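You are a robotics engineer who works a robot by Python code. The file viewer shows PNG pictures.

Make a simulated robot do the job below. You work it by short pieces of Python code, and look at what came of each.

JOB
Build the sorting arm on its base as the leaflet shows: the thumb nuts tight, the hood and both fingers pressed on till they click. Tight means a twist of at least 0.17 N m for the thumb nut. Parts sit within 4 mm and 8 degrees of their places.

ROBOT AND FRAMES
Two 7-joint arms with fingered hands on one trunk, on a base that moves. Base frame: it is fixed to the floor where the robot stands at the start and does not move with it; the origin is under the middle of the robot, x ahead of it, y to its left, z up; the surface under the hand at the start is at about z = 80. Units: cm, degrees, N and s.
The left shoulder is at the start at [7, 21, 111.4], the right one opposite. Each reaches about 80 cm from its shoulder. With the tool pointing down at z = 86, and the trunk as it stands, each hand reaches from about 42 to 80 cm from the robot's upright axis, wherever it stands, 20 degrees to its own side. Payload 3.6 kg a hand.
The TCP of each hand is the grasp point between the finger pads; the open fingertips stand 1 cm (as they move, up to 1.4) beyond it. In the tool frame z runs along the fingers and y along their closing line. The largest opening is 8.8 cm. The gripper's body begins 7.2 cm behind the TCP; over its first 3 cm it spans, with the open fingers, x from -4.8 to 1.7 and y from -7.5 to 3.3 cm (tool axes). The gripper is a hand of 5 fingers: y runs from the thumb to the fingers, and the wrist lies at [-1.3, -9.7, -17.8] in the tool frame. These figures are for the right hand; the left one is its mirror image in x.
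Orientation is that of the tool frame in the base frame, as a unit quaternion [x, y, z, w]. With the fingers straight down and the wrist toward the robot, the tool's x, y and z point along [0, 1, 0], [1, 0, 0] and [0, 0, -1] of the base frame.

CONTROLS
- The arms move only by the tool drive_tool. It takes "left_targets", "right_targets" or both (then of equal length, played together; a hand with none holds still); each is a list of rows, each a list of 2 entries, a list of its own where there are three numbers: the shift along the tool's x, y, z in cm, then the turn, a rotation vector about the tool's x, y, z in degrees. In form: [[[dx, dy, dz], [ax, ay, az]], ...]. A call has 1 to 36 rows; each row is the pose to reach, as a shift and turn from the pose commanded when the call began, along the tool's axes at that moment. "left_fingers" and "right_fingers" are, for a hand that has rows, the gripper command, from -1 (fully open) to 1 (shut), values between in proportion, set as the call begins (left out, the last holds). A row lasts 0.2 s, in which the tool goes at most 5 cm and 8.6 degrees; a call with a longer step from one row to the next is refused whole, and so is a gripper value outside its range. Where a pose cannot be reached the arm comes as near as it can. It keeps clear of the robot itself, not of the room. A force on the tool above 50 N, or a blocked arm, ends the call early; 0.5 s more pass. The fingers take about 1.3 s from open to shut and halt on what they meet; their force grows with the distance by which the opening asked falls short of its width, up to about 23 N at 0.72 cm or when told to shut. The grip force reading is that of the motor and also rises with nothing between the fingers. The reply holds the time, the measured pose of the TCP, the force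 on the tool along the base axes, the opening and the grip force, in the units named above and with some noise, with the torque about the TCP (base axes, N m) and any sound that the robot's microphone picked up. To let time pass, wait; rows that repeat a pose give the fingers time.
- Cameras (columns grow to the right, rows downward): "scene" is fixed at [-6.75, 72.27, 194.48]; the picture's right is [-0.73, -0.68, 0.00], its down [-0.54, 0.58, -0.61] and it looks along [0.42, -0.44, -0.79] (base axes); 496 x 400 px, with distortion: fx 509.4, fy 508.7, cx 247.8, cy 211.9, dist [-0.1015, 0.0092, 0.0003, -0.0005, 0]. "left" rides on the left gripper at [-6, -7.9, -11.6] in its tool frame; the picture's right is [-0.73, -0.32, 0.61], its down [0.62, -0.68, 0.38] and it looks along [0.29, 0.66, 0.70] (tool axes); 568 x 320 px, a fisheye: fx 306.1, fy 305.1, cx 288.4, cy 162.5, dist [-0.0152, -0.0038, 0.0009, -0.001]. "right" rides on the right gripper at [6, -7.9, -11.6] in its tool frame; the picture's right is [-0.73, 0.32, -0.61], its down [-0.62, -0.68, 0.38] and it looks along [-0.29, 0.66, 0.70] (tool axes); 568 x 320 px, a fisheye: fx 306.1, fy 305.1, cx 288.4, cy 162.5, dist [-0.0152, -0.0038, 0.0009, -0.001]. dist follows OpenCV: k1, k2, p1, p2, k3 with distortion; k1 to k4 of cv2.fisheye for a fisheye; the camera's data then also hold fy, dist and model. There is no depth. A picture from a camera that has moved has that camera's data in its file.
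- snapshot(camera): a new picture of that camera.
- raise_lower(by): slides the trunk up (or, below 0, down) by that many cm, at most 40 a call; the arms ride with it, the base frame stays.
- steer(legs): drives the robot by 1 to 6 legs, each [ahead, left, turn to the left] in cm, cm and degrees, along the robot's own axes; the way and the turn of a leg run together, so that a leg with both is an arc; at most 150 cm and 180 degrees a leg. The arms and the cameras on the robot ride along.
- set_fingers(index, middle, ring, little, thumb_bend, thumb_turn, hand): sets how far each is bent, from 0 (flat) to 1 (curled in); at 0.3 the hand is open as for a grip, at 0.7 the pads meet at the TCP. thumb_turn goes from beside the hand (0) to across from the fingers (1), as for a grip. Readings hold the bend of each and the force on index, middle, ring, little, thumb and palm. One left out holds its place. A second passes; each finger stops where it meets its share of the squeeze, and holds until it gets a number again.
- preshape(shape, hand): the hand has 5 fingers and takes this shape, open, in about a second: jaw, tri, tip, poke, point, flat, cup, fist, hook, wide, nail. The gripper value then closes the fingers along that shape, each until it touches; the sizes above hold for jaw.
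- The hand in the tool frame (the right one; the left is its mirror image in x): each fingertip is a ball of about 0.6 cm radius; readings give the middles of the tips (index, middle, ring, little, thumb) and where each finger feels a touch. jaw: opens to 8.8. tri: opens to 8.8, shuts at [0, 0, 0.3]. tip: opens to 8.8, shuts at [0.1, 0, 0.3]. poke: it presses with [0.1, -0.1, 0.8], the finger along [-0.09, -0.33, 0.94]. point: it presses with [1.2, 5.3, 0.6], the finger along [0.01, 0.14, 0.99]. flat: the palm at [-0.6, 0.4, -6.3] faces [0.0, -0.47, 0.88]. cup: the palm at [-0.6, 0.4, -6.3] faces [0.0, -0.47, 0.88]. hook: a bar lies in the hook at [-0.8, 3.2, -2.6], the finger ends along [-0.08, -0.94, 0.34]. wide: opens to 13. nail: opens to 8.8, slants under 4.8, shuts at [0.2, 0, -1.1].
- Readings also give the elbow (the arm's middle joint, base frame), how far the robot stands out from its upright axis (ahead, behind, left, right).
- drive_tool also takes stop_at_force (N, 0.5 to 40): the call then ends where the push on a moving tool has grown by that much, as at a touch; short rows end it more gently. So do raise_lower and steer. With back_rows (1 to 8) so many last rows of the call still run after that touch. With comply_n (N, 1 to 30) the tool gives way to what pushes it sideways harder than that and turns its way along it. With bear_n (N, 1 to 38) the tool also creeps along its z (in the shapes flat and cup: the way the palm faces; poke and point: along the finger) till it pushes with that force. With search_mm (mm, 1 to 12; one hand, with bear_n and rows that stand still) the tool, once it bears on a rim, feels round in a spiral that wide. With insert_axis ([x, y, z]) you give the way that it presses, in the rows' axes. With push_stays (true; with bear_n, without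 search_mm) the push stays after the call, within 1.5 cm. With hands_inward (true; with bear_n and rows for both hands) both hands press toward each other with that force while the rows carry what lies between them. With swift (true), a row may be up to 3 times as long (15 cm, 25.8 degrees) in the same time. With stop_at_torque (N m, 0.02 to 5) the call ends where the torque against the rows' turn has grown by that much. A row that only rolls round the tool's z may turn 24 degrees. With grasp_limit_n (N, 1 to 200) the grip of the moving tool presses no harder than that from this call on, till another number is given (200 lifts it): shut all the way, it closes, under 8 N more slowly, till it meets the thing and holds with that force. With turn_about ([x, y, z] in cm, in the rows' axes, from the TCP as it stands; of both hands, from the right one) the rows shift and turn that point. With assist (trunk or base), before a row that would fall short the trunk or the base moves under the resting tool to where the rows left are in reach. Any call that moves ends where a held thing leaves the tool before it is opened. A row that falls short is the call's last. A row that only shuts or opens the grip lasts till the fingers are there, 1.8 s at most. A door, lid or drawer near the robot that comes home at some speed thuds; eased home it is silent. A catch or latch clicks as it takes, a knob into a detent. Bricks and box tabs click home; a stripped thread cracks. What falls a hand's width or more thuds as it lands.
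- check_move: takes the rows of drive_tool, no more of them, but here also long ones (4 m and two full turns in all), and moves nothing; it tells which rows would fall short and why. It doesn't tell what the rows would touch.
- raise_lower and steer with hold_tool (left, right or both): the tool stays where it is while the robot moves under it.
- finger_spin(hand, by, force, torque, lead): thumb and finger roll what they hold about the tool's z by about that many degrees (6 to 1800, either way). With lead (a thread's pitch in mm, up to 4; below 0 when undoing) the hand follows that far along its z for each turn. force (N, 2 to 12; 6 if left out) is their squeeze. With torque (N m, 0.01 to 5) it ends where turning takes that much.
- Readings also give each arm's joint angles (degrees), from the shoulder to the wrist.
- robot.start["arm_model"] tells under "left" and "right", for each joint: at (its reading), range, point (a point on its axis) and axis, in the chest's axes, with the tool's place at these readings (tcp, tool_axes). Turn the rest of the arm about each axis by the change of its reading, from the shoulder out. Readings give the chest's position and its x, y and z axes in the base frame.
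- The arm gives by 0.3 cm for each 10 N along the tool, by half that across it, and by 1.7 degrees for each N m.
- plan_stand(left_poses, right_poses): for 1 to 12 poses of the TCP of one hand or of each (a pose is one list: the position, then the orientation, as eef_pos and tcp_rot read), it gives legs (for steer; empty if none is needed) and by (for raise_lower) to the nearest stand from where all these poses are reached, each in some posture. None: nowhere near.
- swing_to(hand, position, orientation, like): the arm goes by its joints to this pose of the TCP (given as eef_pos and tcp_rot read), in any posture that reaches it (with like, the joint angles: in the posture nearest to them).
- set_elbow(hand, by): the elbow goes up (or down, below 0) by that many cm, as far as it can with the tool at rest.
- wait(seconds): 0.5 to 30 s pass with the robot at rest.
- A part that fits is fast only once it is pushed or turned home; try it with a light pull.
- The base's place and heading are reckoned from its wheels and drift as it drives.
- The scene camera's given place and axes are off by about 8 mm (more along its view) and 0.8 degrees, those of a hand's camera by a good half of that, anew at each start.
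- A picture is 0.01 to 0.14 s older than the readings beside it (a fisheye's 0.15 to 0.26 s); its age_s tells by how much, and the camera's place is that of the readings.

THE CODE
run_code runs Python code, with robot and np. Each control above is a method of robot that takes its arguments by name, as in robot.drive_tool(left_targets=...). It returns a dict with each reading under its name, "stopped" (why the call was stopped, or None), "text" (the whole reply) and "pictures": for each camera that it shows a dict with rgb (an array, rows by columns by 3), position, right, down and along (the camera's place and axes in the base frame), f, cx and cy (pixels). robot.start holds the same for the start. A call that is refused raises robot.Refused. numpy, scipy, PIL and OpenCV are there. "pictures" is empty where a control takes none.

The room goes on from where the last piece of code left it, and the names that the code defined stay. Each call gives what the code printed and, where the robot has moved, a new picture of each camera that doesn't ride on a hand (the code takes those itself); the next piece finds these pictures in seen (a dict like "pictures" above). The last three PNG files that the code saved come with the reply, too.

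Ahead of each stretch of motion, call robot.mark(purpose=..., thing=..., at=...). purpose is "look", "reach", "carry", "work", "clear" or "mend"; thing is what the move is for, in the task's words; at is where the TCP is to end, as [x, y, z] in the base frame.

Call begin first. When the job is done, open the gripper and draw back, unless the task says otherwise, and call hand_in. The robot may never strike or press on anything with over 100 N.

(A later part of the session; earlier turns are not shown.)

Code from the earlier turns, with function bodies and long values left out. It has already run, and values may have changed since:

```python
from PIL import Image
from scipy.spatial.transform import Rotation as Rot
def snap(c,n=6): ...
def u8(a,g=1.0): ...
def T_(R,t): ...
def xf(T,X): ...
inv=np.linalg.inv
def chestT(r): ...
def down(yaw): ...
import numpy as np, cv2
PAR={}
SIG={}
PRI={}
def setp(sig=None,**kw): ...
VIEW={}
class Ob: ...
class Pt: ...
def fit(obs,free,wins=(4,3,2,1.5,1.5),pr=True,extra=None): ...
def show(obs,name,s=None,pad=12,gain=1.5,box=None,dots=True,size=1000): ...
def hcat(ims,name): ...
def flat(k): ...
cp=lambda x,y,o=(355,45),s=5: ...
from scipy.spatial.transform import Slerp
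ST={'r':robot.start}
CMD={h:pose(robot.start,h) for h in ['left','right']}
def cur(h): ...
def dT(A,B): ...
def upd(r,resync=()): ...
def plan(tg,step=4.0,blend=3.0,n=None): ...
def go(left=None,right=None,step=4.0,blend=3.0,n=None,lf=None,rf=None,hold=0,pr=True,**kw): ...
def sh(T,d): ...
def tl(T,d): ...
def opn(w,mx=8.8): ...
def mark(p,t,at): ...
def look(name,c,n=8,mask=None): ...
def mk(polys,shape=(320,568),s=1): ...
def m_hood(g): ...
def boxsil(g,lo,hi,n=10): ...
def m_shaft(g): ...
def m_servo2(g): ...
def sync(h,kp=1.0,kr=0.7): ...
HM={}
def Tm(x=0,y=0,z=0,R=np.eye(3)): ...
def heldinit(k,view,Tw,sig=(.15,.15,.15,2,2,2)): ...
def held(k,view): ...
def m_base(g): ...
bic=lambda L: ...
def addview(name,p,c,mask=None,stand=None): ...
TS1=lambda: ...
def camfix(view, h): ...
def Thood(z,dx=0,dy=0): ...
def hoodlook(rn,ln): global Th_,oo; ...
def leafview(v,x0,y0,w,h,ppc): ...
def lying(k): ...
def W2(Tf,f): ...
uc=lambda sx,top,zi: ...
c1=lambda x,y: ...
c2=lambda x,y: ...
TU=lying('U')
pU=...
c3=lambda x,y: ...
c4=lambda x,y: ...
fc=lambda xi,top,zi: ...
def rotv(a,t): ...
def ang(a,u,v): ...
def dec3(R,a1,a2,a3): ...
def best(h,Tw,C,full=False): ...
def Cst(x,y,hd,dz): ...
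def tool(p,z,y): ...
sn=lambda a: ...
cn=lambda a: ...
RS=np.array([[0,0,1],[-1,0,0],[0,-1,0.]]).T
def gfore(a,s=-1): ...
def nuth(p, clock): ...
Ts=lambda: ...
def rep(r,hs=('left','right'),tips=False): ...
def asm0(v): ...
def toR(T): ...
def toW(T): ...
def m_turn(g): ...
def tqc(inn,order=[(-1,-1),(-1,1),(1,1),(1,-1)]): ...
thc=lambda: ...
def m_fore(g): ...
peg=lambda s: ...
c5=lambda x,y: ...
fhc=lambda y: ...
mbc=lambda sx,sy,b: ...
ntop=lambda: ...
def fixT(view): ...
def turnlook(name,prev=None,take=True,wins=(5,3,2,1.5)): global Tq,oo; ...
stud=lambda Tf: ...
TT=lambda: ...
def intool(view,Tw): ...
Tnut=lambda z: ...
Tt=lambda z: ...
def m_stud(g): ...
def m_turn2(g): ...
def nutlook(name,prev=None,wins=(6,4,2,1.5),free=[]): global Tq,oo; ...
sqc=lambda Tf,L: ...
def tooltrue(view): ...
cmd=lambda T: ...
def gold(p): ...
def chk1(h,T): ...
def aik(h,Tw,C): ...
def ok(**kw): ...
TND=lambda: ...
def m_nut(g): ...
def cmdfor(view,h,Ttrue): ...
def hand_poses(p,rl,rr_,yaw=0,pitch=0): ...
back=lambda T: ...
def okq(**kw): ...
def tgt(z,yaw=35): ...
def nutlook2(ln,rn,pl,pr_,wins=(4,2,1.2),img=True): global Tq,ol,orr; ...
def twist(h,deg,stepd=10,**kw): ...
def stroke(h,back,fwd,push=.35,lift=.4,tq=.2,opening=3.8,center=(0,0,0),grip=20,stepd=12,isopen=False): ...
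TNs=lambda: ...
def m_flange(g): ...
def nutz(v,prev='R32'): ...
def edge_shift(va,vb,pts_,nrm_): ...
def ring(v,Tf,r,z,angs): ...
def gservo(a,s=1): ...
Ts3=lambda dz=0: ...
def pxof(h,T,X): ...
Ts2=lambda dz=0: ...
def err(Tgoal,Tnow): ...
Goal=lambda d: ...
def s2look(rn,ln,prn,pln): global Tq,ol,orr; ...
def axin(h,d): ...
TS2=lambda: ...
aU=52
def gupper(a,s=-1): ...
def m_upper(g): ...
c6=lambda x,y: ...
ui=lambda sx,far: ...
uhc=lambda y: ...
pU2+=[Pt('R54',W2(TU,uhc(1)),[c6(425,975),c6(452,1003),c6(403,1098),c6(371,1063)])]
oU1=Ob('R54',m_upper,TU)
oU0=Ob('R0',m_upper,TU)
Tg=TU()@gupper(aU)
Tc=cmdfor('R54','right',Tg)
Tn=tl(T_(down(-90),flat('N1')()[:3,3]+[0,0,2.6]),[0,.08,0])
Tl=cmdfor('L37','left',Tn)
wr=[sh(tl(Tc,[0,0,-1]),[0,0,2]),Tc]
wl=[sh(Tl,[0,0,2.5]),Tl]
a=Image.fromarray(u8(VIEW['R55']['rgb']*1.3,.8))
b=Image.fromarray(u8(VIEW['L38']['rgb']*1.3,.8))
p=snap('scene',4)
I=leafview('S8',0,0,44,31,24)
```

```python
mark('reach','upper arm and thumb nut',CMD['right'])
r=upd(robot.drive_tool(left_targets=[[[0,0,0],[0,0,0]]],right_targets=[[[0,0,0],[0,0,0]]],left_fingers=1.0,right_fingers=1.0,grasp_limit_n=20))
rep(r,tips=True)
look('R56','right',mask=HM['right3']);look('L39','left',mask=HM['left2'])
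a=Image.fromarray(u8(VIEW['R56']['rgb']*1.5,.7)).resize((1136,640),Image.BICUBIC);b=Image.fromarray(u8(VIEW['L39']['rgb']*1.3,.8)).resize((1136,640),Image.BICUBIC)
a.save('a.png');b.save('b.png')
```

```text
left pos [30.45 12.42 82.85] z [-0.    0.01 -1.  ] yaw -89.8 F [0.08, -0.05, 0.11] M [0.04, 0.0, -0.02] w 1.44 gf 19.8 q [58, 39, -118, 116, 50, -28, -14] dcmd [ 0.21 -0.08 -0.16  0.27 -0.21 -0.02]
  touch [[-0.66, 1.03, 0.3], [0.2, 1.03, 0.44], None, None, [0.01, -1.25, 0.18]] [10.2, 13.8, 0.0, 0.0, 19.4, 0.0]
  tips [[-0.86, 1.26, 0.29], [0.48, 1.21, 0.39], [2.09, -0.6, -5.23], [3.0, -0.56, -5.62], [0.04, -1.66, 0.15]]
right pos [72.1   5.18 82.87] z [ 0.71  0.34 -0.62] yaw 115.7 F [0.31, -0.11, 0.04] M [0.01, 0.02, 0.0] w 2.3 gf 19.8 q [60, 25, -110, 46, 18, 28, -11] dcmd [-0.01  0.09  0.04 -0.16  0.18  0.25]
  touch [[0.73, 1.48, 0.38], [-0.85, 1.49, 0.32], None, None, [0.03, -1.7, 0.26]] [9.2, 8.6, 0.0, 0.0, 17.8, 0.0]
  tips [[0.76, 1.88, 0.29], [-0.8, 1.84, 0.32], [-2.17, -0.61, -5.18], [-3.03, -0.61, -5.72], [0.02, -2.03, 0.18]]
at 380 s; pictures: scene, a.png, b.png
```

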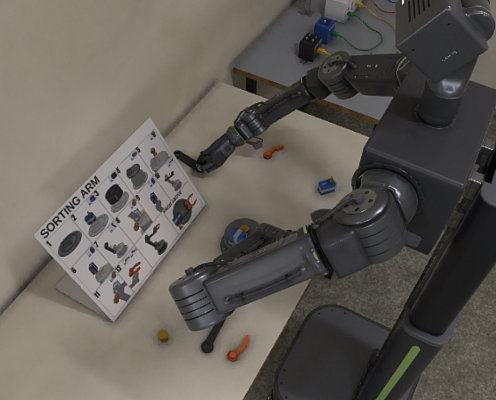

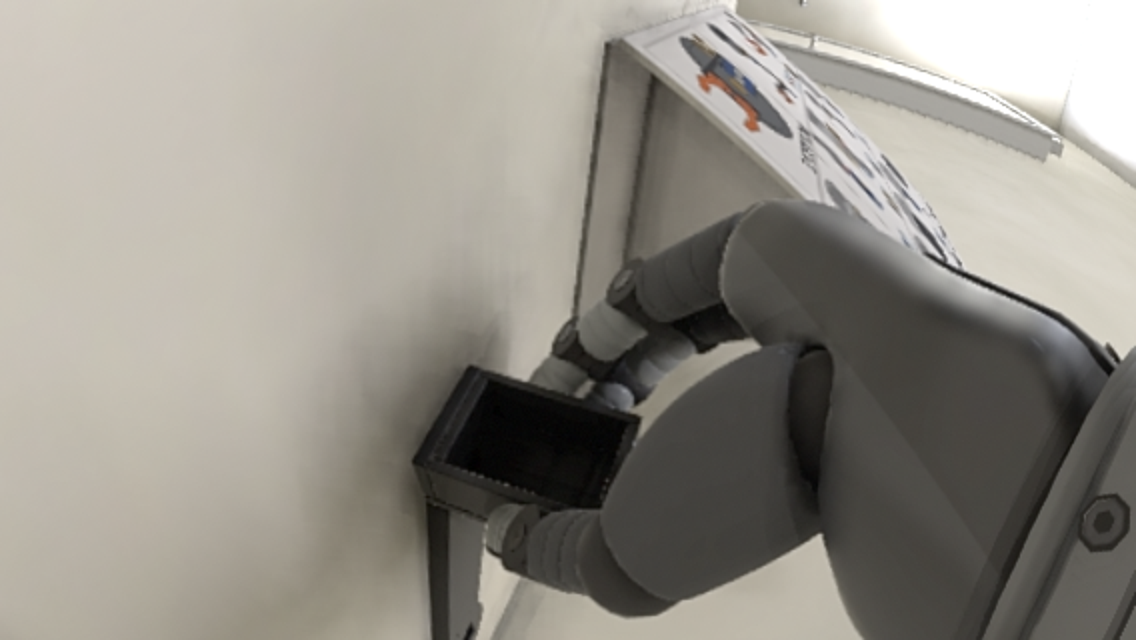

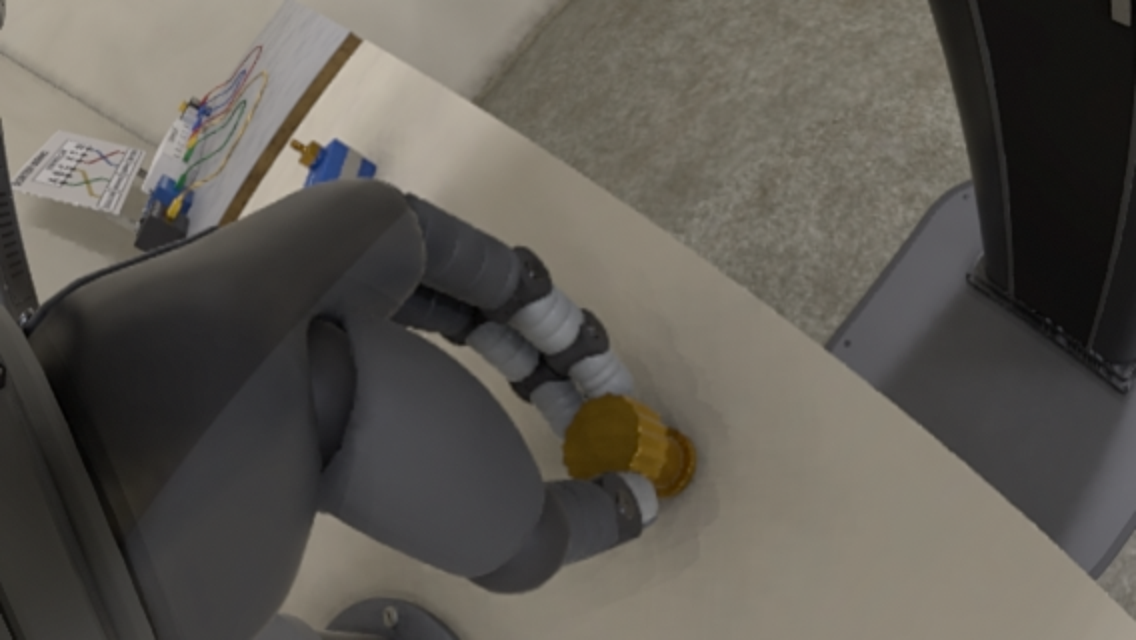

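```python
print(PAR['v_R55'],PAR['v_R56'],PAR['v_L38'],PAR['v_L39'])
PAR['v_R56']=PAR['v_R55'].copy();PAR['v_L39']=PAR['v_L38'].copy()
VIEW['R56']['mask']=mk([[(600,470),(640,410),(740,340),(720,250),(760,195),(850,200),(1136,360),(1136,640),(560,640),(560,600),(480,555),(485,500),(600,500)],[(525,385),(560,320),(620,260),(745,205),(750,340),(640,415),(590,400)]],s=2)
heldinit('hU','R56',TU(),(.2,.2,.2,3,3,3))
o=[Ob('R56',m_upper,held('hU','R56'))];fit(o,['hU']);I1=show(o,None,box=(190,170,340,320),s=6,gain=3)
HU=intool('R56',held('hU','R56')());print('U in tool',dT(inv(gupper(aU)),HU))
VIEW['L39']['mask']=mk([[(0,330),(380,170),(520,240),(610,320),(640,395),(600,395),(565,430),(560,480),(600,470),(660,475),(665,520),(540,600),(500,640),(0,640)]],s=2)
heldinit('hN1','L39',flat('N1')(),(.2,.2,.2,4,4,.001))
o=[Ob('L39',m_nut,held('hN1','L39'))];fit(o,['hN1']);I2=show(o,None,box=(260,180,370,270),s=8,gain=1.5)
HN=intool('L39',held('hN1','L39')());print('nut in tool',HN[:3,3],HN[:3,2])
hcat([I1,I2],'a.png')
T2=TS2();print('servo2 in M',np.round(inv(Tm())@T2,3))
print(RS,PAR['sv'],PAR['sf'])
```

```text
[ 0.06  0.07  0.08 -0.09  0.02  0.17] [0. 0. 0. 0. 0. 0.] [-0.01  0.06 -0.19 -0.05 -0.04  0.  ] [0. 0. 0. 0. 0. 0.]
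R56:82/0.17
  hU [ 0.12  0.12  0.11  0.09 -0.07 -0.05] +- [0.04 0.02 0.06 0.19 0.24 0.44]
U in tool [0.15 0.04 0.07 0.26 0.14 0.1 ]
L39:29/0.17
  hN1 [-0.04 -0.09 -0.06 -0.88  2.14  0.  ] +- [0.04 0.06 0.12 0.83 0.56 0.  ]
nut in tool [-0.09  0.09  2.65] [ 0.03 -0.02 -1.  ]
servo2 in M [[-0.01 -1.   -0.04 -3.03]
 [-0.01  0.04 -1.    1.78]
 [ 1.   -0.01 -0.01  7.3 ]
 [ 0.    0.    0.    1.  ]]
[[ 0. -1.  0.]
 [ 0.  0. -1.]
 [ 1.  0.  0.]] [4.44 2.43 3.35 1.06] [0.75 0.5  0.57 1.12 0.29 2.27]
at 380 s; pictures: a.png
```

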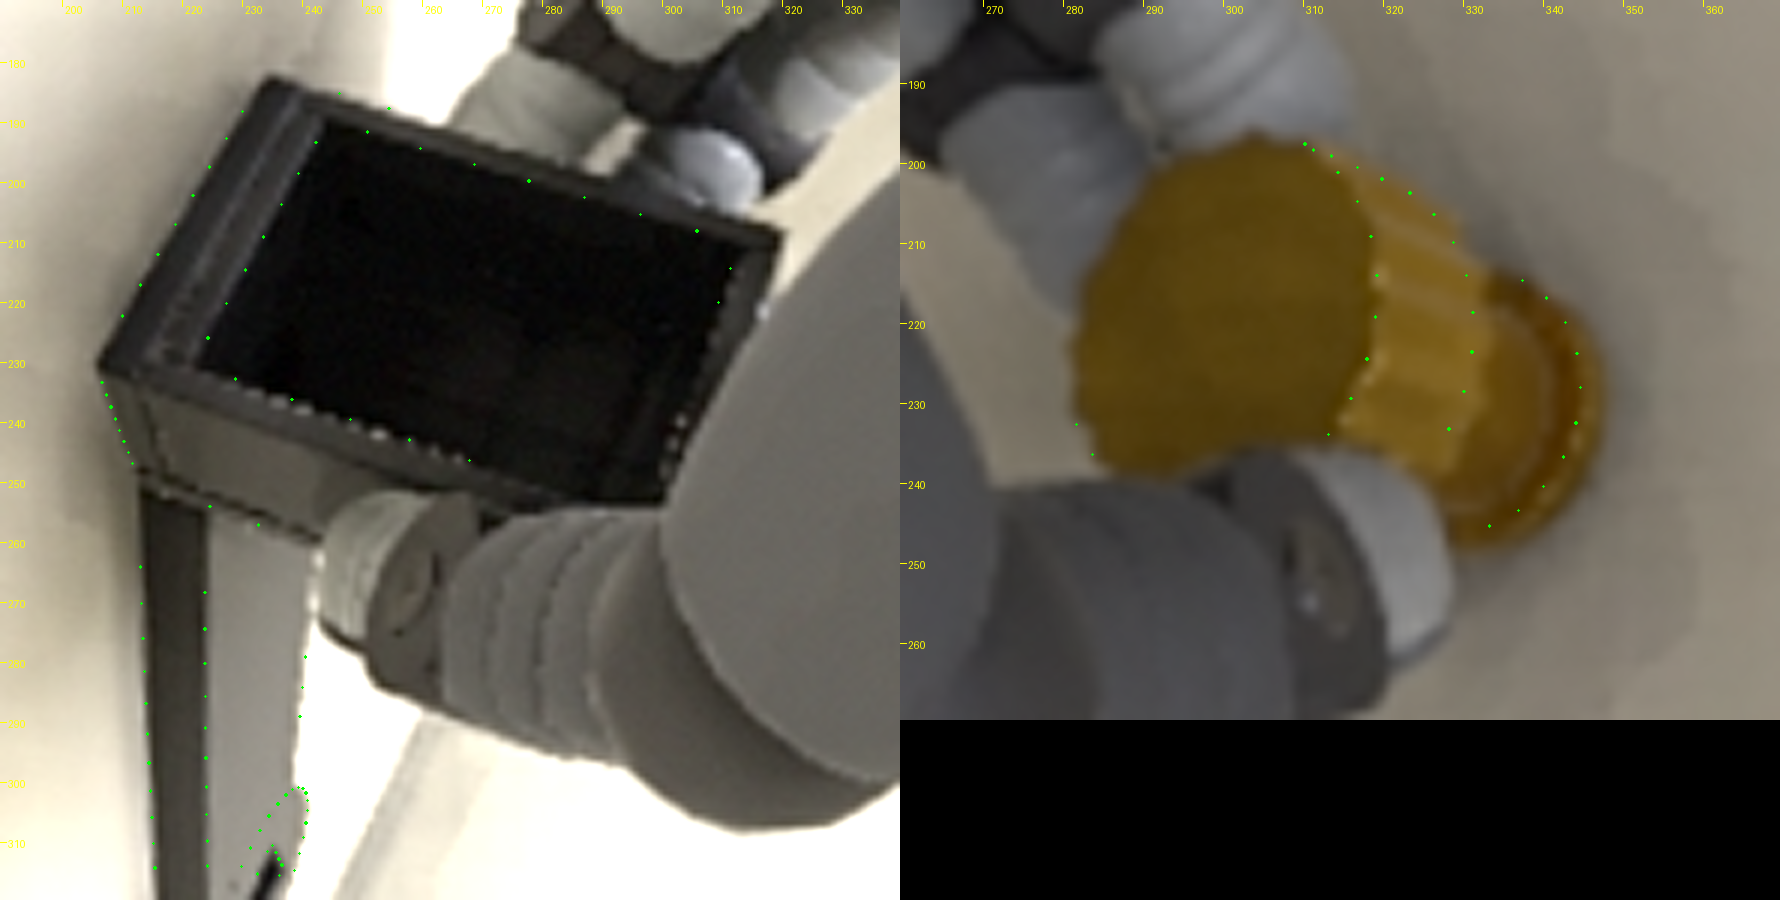

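```python
HM['leftN']=mk([[(0,330),(380,170),(520,240),(610,320),(638,392),(600,388),(575,402),(560,430),(558,478),(604,474),(640,472),(660,492),(662,520),(540,600),(500,640),(0,640)]],s=2)
HM['rightU']=VIEW['R56']['mask']
print([m for m in dir(Ob) if not m.startswith('__')])
TUs=lambda d=0:TS2()@T_(RS.T,[PAR['sv'][3],0,PAR['sv'][2]+PAR['sf'][1]+PAR['uh'][1]+d])
print(np.round(inv(Tm())@TUs(),3))
C=chestT(ST['r']);print(C[:3,3])
C2=sh(C,[0,0,8])
for d in (0,2.5):
    print('right',d,best('right',toR(TUs(d)@inv(HU)),C2,True),best('right',toR(TUs(d)@inv(HU)),C,True))
def nutT(Ts_,d,clock):
    "tool pose with TCP on the axis of this upright servo, d beyond the square's top"
    F=Ts_@T_(RS.T,[PAR['sv'][3],0,PAR['sv'][2]+PAR['sf'][3]])
    return F@tool([0,-d,0],[0,1,0],[-sn(clock),0,-cn(clock)])
for dz in (0,4,8,10):
  for d in (2.7,7):
    print(dz,d,[ (c,int(best('left',toR(nutT(TS2(),d,c)),sh(C,[0,0,dz])))) for c in (-100,-80,-60,-30,0,30,50,70)])
```

```text
['geo', 'measure', 'res', 'visible']
[[ 1.    0.04 -0.01 -3.21]
 [-0.04  1.   -0.01 -2.7 ]
 [ 0.01  0.01  1.    8.35]
 [ 0.    0.    0.    1.  ]]
[  8.07   3.19 130.03]
right 0 (24, array([  67.,    1., -109.,   55.,  -40.,   56.,  132.]), array([ 46.,  -8., 125.])) (28, array([  81.,    5., -114.,   70.,  -30.,   52.,  138.]), array([ 49.,  -9., 124.]))
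right 2.5 (28, array([  66.,    5., -107.,   64.,  135.,  -52.,  -43.]), array([ 47.,  -9., 125.])) (30, array([  83.,    7., -116.,   77.,  -30.,   46.,  139.]), array([ 49., -10., 125.]))
0 2.7 [(-100, 43), (-80, 35), (-60, 28), (-30, 21), (0, 11), (30, 11), (50, 11), (70, 6)]
0 7 [(-100, 40), (-80, 33), (-60, 26), (-30, 18), (0, 10), (30, 10), (50, 8), (70, 3)]
4 2.7 [(-100, 40), (-80, 45), (-60, 38), (-30, 28), (0, 21), (30, 16), (50, 11), (70, 6)]
4 7 [(-100, 36), (-80, 42), (-60, 36), (-30, 28), (0, 20), (30, 14), (50, 9), (70, 4)]
8 2.7 [(-100, 32), (-80, 48), (-60, 49), (-30, 37), (0, 29), (30, 20), (50, 13), (70, 7)]
8 7 [(-100, 29), (-80, 44), (-60, 47), (-30, 36), (0, 27), (30, 19), (50, 11), (70, 4)]
10 2.7 [(-100, 28), (-80, 46), (-60, 50), (-30, 42), (0, 30), (30, 20), (50, 11), (70, 6)]
10 7 [(-100, 25), (-80, 43), (-60, 47), (-30, 41), (0, 29), (30, 19), (50, 9), (70, 4)]
at 380 s; pictures: none, as the robot has not moved
```

```python
VIEW['L39']['mask']=HM['leftN']
o=[Ob('L39',m_nut,held('hN1','L39'))];PAR['hN1'][:]=0;fit(o,['hN1'],wins=(3,2,1.5));show(o,'b.png',box=(260,180,370,270),s=8,gain=1.5)
HN=intool('L39',held('hN1','L39')());print('nut in tool',HN[:3,3],HN[:3,2])
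TRpre=toR(TUs(2.8)@inv(HU));TLpre=toR(nutT(TS2(),8.5,-70))
mark('carry','upper arm',TRpre)
z0={h:cur(h)[2,3] for h in ('left','right')}
r=upd(robot.raise_lower(by=8),['left','right']);rep(r);print(r['text'][:300])
def slerpR(A,B,f): return Slerp([0,1],Rot.from_matrix([A[:3,:3],B[:3,:3]]))(f).as_matrix()
def Mp(x,y,z): return toR(Tm(x,y,z))[:3,3]
w1=T_(slerpR(CMD['right'],TRpre,.3),Mp(16,12,17));w2=T_(slerpR(CMD['right'],TRpre,.85),Mp(8,-1.5,20.5));w3=sh(TRpre,Tm()[:3,0]*4+np.array([0,0,1.2]))
RW=[w1,w2,w3,TRpre]
l1=T_(slerpR(CMD['left'],TLpre,.55),Mp(-2,-14.5,11.5));LW=[l1,TLpre]
print(xf(inv(Tm()),TRpre[:3,3]),xf(inv(Tm()),TLpre[:3,3]))
pl=plan({'right':RW,'left':LW},3.5,3.0);print(len(pl['right']))
for T in pl['right'][::2]: print(np.round(xf(inv(Tm()),T[:3,3]),1),'hub',np.round(xf(inv(Tm()),(T@HU)[:3,3]),1),'wrist',np.round(xf(inv(Tm())@T,[-1.3,-9.7,-17.8]),1))
print(ok(right=RW,left=LW))
```

```text
L39:44/0.49
  hN1 [-0.01 -0.12 -0.22 -0.46  2.44  0.  ] +- [0.04 0.06 0.08 0.82 0.62 0.  ]
nut in tool [-0.05  0.12  2.81] [ 0.04 -0.01 -1.  ]
left pos [30.31 12.31 90.76] z [-0.    0.01 -1.  ] yaw -89.7 F [0.3, 0.0, -0.6] M [-0.03, 0.05, 0.01] w 1.44 gf 19.6 q [58, 39, -118, 115, 50, -28, -14] dcmd [-0.  0.  0.  0.  0.  0.]
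  touch [[-0.64, 1.07, 0.31], [0.67, 0.8, 0.4], None, None, [-0.08, -1.17, 0.27]] [8.4, 8.0, 0.1, 0.0, 18.4, 0.0]
right pos [72.07  5.14 90.82] z [ 0.71  0.34 -0.62] yaw 115.7 F [-0.4, -0.8, -1.5] M [-0.05, 0.02, 0.02] w 2.31 gf 20.0 q [59, 25, -108, 45, 17, 28, -10] dcmd [ 0. -0.  0.  0.  0. -0.]
  touch [[0.68, 1.56, 0.27], [-0.84, 1.44, 0.26], None, None, [-0.01, -1.75, 0.2]] [9.3, 8.6, 0.1, 0.1, 17.8, 0.1]
time: 381.5
left_eef_pos: [30.31, 12.31, 90.76]
left_tcp_rot: [1.0, 0.003, -0.002, -0.003]
left_force: [0.3, 0.0, -0.6]
left_torque: [-0.03, 0.05, 0.01]
left_gripper_width: 1.44
left_gripper_force: 19.6
left_shape: tri
left_bend: [0.64, 0.66, 1.0, 1.0, 0.61, 1.0]
left_finger forces: [8.4, 8.0, 0.1, 
[-6.72 -3.03 17.68] [ -3.79 -11.45   8.41]
19
[17.2 22.9 11.2] hub [18.4 32.5  8.2] wrist [29.4 12.6 23.7]
[16.6 18.1 13.8] hub [18.1 26.9  9. ] wrist [28.3  9.9 28.2]
[15.8 12.8 16.5] hub [17.6 20.4 10.1] wrist [27.1  7.5 32.6]
[14.2  9.1 17.8] hub [16.3 15.2 10. ] wrist [25.   6.9 34.8]
[12.2  5.9 18.6] hub [14.7 10.2  9.8] wrist [22.8  6.9 36. ]
[10.3  2.6 19.5] hub [13.  5. 10.] wrist [20.6  7.  36.5]
[ 8.4 -0.6 20.3] hub [11.3 -0.3 10.6] wrist [18.5  6.9 36.3]
[ 3.4 -2.3 19.9] hub [ 6.4 -3.7 10.3] wrist [13.4  7.6 34.5]
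[-3.4 -3.  18.6] hub [-0.3 -5.6  9.4] wrist [ 6.7  8.5 32. ]
[-6.7 -3.  17.7] hub [-3.6 -5.8  8.4] wrist [ 3.4  8.6 31. ]
True
at 381 s; pictures: scene, b.png
```

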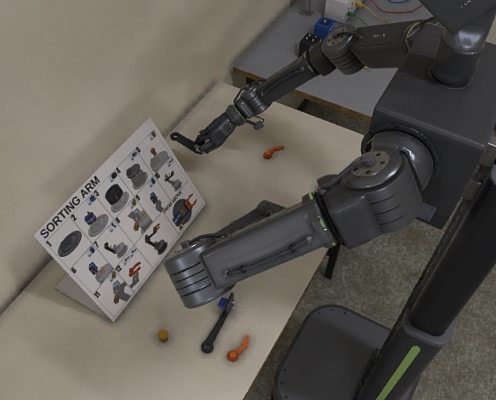

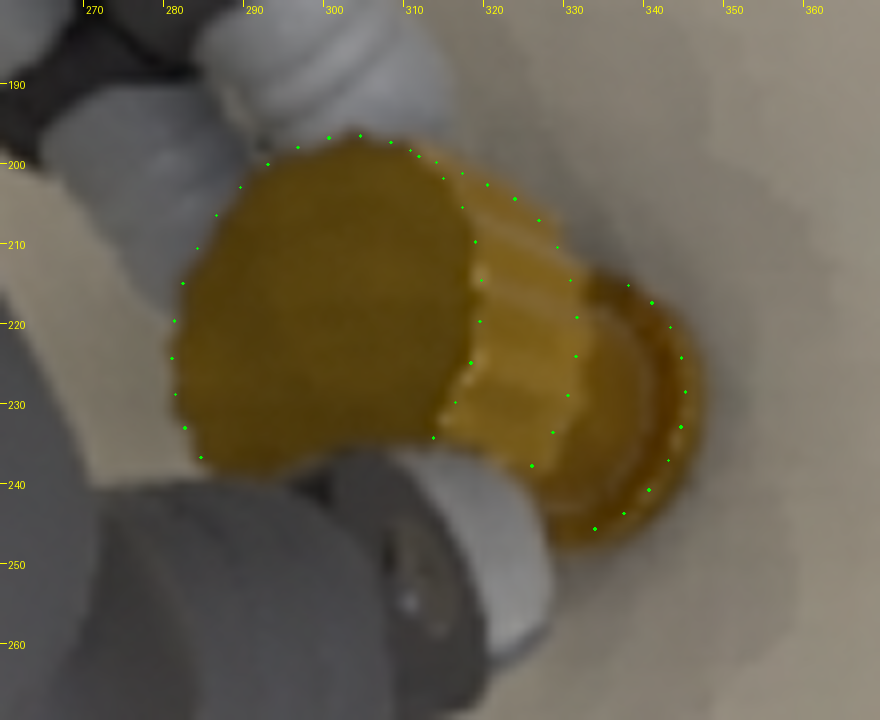

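```python
mark('carry','upper arm',TRpre)
r=go(right=RW,left=LW,step=3.5,hold=2)
look('R57','right',mask=HM['rightU']);look('L40','left',mask=HM['leftN'])
a=Image.fromarray(u8(VIEW['R57']['rgb']*1.5,.7)).resize((1136,640),Image.BICUBIC);b=Image.fromarray(u8(VIEW['L40']['rgb']*1.5,.7)).resize((1136,640),Image.BICUBIC)
a.save('a.png');b.save('b.png')
```

```text
left pos [32.71 17.53 88.42] z [0.98 0.19 0.01] yaw -79.0 F [0.03, -0.04, -0.41] M [0.0, -0.03, -0.02] w 1.38 gf 19.9 q [14, 40, -104, 92, -94, -60, 22] dcmd [-0.14  0.1   0.   -0.22  0.2   0.12]
  touch [[-0.67, 0.99, 0.27], [0.66, 0.9, 0.28], None, None, [0.0, -1.17, 0.26]] [9.5, 11.6, 0.1, 0.0, 18.4, 0.0]
right pos [40.23 22.25 97.7 ] z [-0.6  -0.12 -0.79] yaw 101.0 F [0.21, 0.05, -0.6] M [-0.02, -0.03, 0.0] w 2.26 gf 20.7 q [77, 0, -128, 66, -16, 44, 122] dcmd [-0.08 -0.12  0.13  0.02 -0.4   0.15]
  touch [[0.69, 1.47, 0.32], [-0.8, 1.55, 0.33], None, None, [-0.07, -1.77, 0.19]] [9.2, 9.9, 0.0, 0.0, 19.0, 0.0]
at 387 s; pictures: scene, a.png, b.png
```

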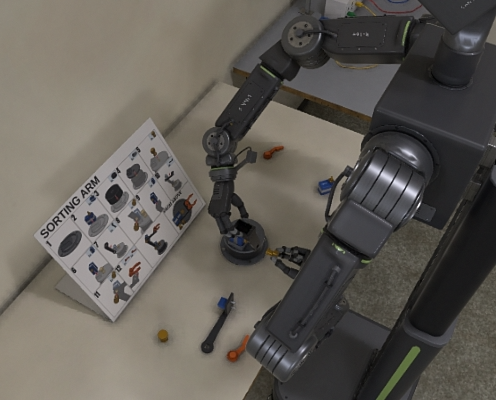

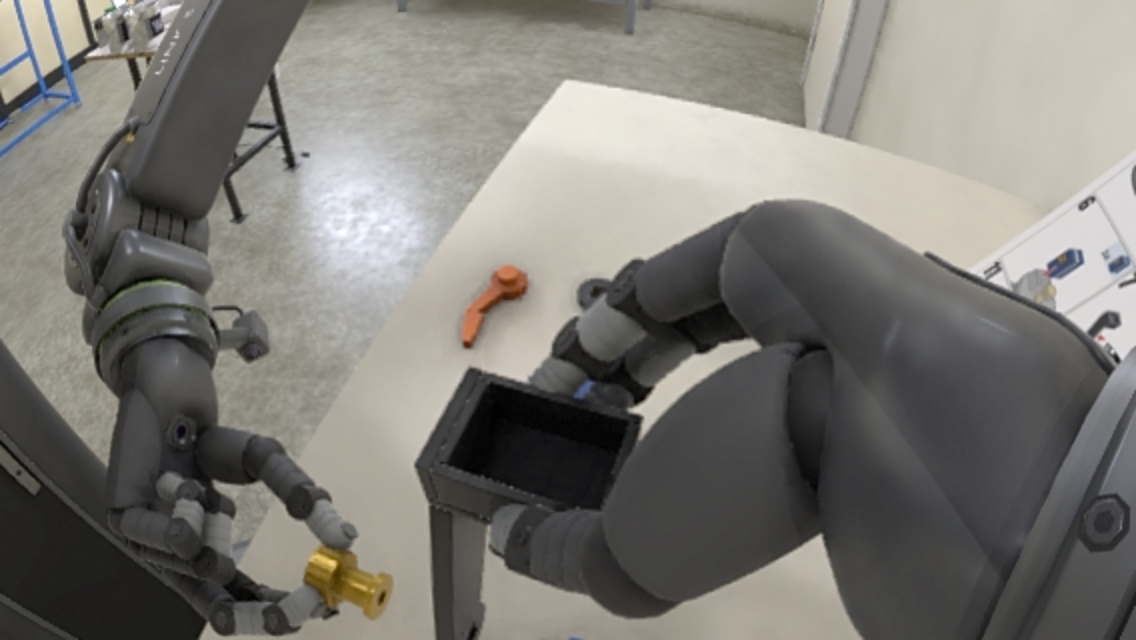

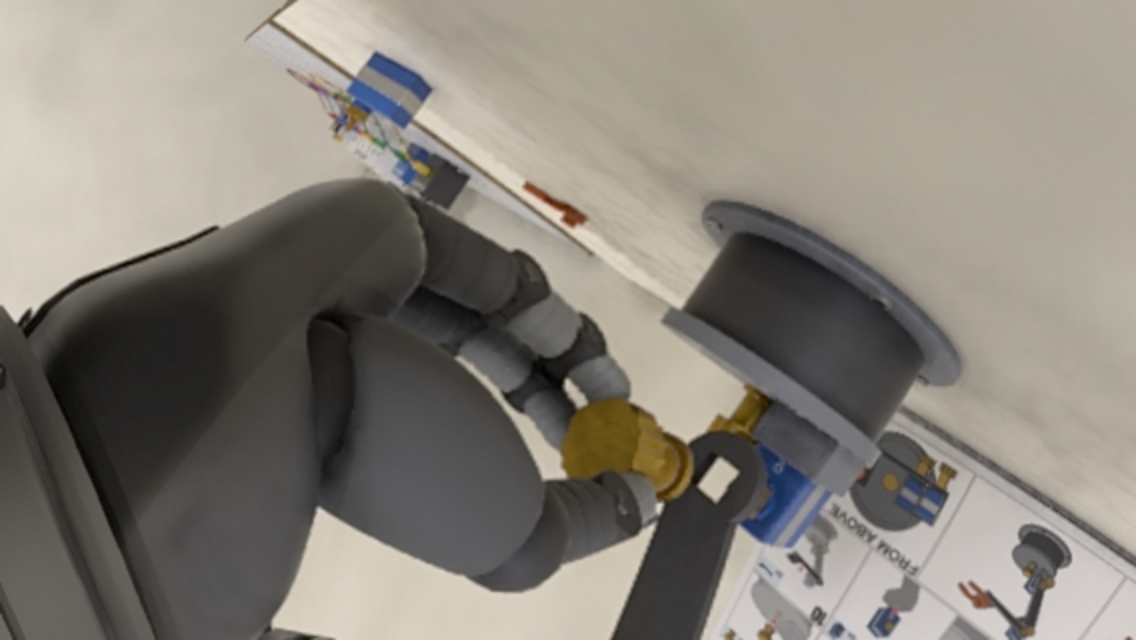

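```python
HM['leftN']=mk([[(0,330),(380,170),(520,240),(610,320),(638,392),(600,388),(575,402),(560,430),(558,478),(604,474),(640,472),(660,492),(662,520),(540,600),(500,640),(0,640)]],s=2)
VIEW['L40']['mask']=HM['leftN']
def ctx(v,oc):
    o2=oc+[(m_servo2,TS2),(m_nut,TNs)]
    return [Ob(v,m_turn2,TT,occ=o2+[(m_hood,Ts)]),Ob(v,m_base,flat('base'),occ=o2+[(m_turn,TT),(m_hood,Ts)]),Ob(v,m_hood,Ts,occ=o2+[(m_turn,TT)]),Ob(v,m_nut,TNs,occ=oc+[(m_servo2,TS2),(m_turn,TT)]),Ob(v,m_servo2,TS2,occ=oc+[(m_turn,TT)])]
TUh=held('hU','R57');TN1=held('hN1','L40')
oL=ctx('L40',[(m_upper,TUh),(m_nut,TN1)])+[Ob('L40',m_upper,TUh,occ=[(m_nut,TN1)]),Ob('L40',m_nut,TN1)]
oR=[Ob('R57',m_upper,TUh),Ob('R57',m_nut,TN1)]
I1=show(oL,None,box=(270,90,490,320),s=5,gain=2);I2=show(oR,None,box=(140,170,330,320),s=5,gain=2)
I1.save('a.png');I2.save('b.png')
```

```text
at 387 s; pictures: a.png, b.png
```

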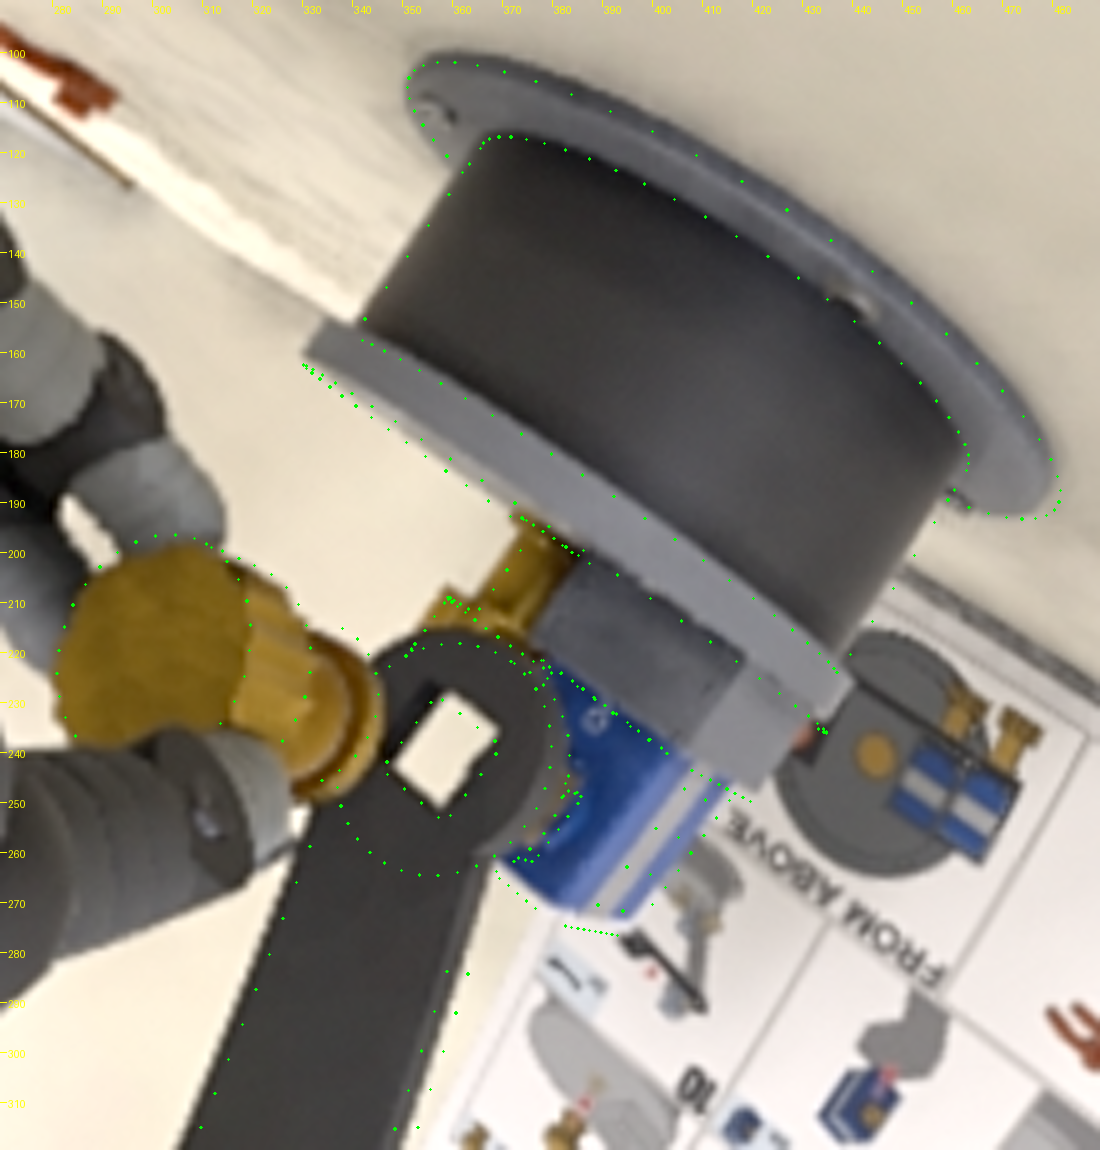

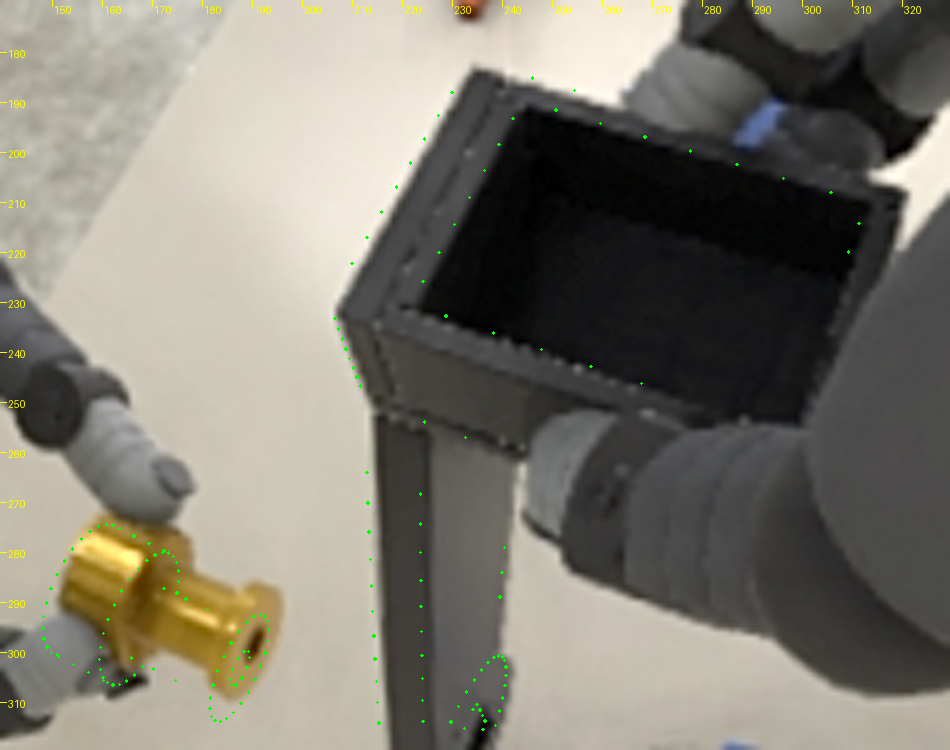

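```python
SIG['v_L40']=np.array([.2,.2,.2,.35,.35,.35]);SIG['v_R57']=np.array([.2,.2,.2,.35,.35,.35])
fit(ctx('L40',[(m_upper,TUh),(m_nut,TN1)]),['v_L40'],wins=(5,4,3,2,1.5))
pts=[Pt('R57',lambda:TN1()[:3,3],(190.6,297.7))]
fit([oL[-1],oR[0]]+pts,['v_R57','hU','hN1'],wins=(4,3,2))
fit(oL+oR+pts,['v_L40','v_R57','hU','hN1'],wins=(4,3,2,1.5,1.5))
print(PAR['v_L40'],PAR['v_R57'])
I1=show(oL,None,box=(270,90,490,320),s=5,gain=2);I2=show(oR,None,box=(140,170,330,320),s=5,gain=2)
I1.save('a.png');I2.save('b.png')
print('err hub',err(TUs(2.8),TUh()))
HN=intool('L40',TN1());print('nut in tool',HN[:3,3],HN[:3,2]);print('U in tool',dT(inv(gupper(aU)),intool('R57',TUh())))
```

```text
L40:68/0.46 L40:22/0.86 L40:64/0.13 L40:37/0.41 L40:43/0.34
L40:44/0.49 R57:81/0.21 R57:2/0.08
  hU [ 0.08  0.21 -0.    0.05  0.33  1.28] +- [0.04 0.02 0.06 0.19 0.24 0.44]
  hN1 [ 0.12 -0.1  -0.23 -0.38  0.36  0.  ] +- [0.04 0.05 0.08 0.83 0.61 0.  ]
L40:67/0.47 L40:20/0.78 L40:64/0.14 L40:35/0.40 L40:45/0.34 L40:65/0.36 L40:44/0.33 R57:81/0.22 R57:81/0.33 R57:2/0.20
  hU [ 0.05  0.2  -0.04  0.14  0.28  1.01] +- [0.03 0.02 0.06 0.19 0.22 0.44]
  hN1 [-0.06  0.22  0.03  2.31  1.93  0.  ] +- [0.03 0.04 0.06 0.56 0.52 0.  ]
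[-0.12  0.1  -0.18 -0.09  0.23  0.04] [-0.28 -0.13 -0.01  0.19 -0.23  0.15]
err hub [-0.11 -0.17 -0.22  0.19  0.22  0.85]
nut in tool [-0.1  -0.22  2.56] [ 0.03  0.04 -1.  ]
U in tool [ 0.08  0.12 -0.08  0.31  0.49  1.17]
at 387 s; pictures: a.png, b.png
```

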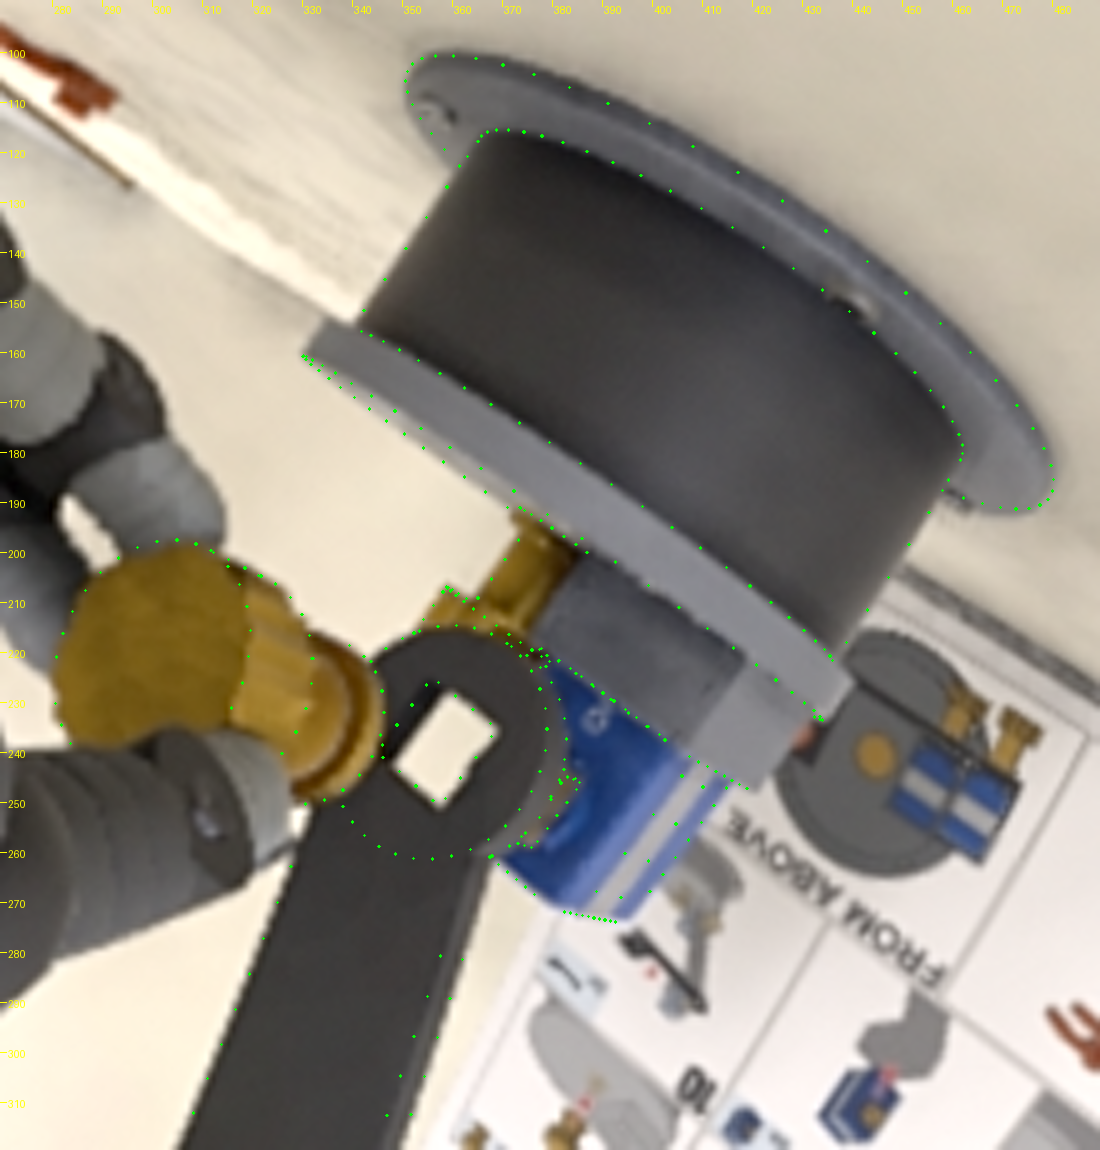

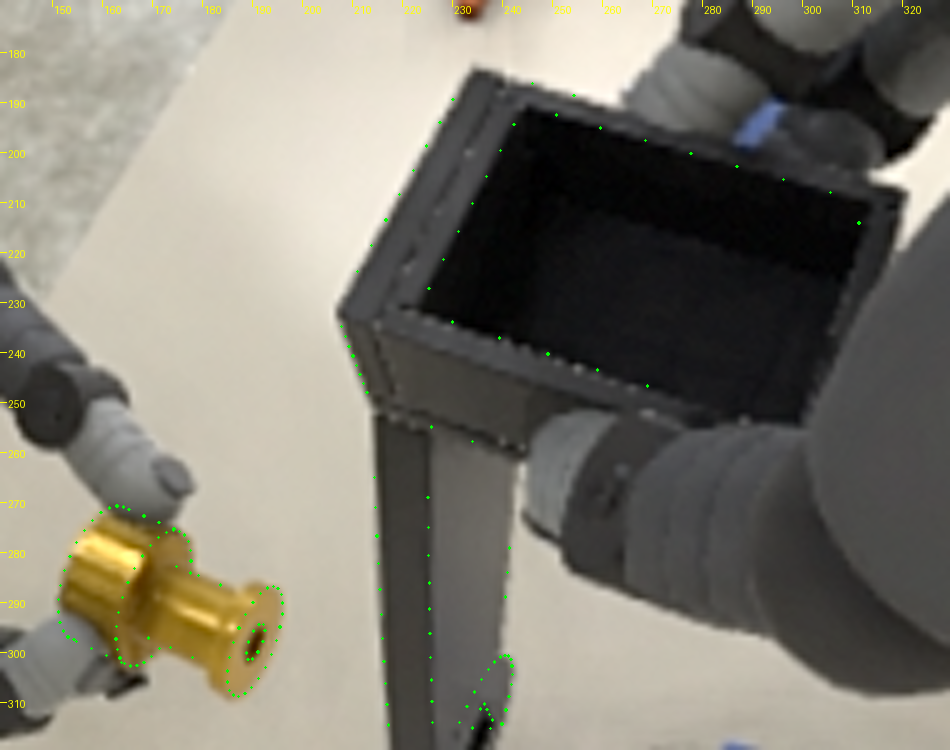

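```python
HU=intool('R57',TUh())
g=lambda d:cmdfor('R57','right',TUs(d)@inv(HU))
W_=[g(2.3),g(1.0)]
mark('carry','upper arm',W_[-1])
if ok(right=W_,blend=.3): r=go(right=W_,step=.5,blend=.3,hold=2,stop_at_force=4)
def upair(nr,nl,prevR,prevL,extra_free=(),box=(300,170,430,300),nutk='hN1',shw=True,wins=(4,3,2,1.5,1.5)):
    look(nr,'right',mask=HM['rightU']);look(nl,'left',mask=HM['leftN'])
    for n,p in ((nr,prevR),(nl,prevL)):
        SIG['v_'+n]=np.array([.12,.12,.12,.2,.2,.2]);PAR['v_'+n]=PAR['v_'+p].copy();PRI['v_'+n]=PAR['v_'+p].copy()
    global TUh,TN1,oL,oR
    TUh=held('hU',nr);TN1=held(nutk,nl)
    oL=ctx(nl,[(m_upper,TUh),(m_nut,TN1)])+[Ob(nl,m_upper,TUh,occ=[(m_nut,TN1),(m_servo2,TS2)]),Ob(nl,m_nut,TN1)]
    oR=[Ob(nr,m_upper,TUh),Ob(nr,m_nut,TN1,occ=[(m_upper,TUh)])]
    fit(oL+oR,['v_'+nl,'v_'+nr,'hU',nutk]+list(extra_free),wins=wins)
    print(PAR['v_'+nl],PAR['v_'+nr])
    show(oL,'a.png',box=box,s=8,gain=2.2);show(oR,'b.png',box=(140,170,330,320),s=5,gain=2)
    print('err hub to seat',err(TUs(0),TUh()))
upair('R58','L41','R57','L40')
```

```text
right pos [42.32 22.63 97.96] z [-0.6  -0.12 -0.79] yaw 100.4 F [0.19, 0.26, -0.24] M [-0.01, 0.02, -0.03] w 2.23 gf 19.7 q [74, 0, -122, 60, -24, 50, 126] dcmd [-0.11 -0.05  0.04  0.33 -0.19  0.03]
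  touch [[0.67, 1.4, 0.36], [-0.81, 1.48, 0.31], None, None, [0.03, -1.71, 0.21]] [9.3, 8.9, 0.0, 0.1, 18.1, 0.0]
L41:66/0.47 L41:21/0.86 L41:63/0.15 L41:44/0.33 L41:28/0.48 L41:73/0.27 L41:35/0.36 R58:83/0.22 R58:83/0.32
  hU [ 0.14  0.16  0.01  0.33 -0.42  0.15] +- [0.03 0.02 0.05 0.19 0.21 0.43]
  hN1 [0.01 0.26 0.11 2.58 2.05 0.  ] +- [0.03 0.04 0.07 0.61 0.57 0.  ]
[-0.11  0.08 -0.11 -0.07  0.29 -0.04] [-0.38 -0.06 -0.05  0.09 -0.24  0.19]
err hub to seat [ 0.13 -1.07  0.08 -0.18 -0.85 -0.52]
at 388 s; pictures: scene, a.png, b.png
```

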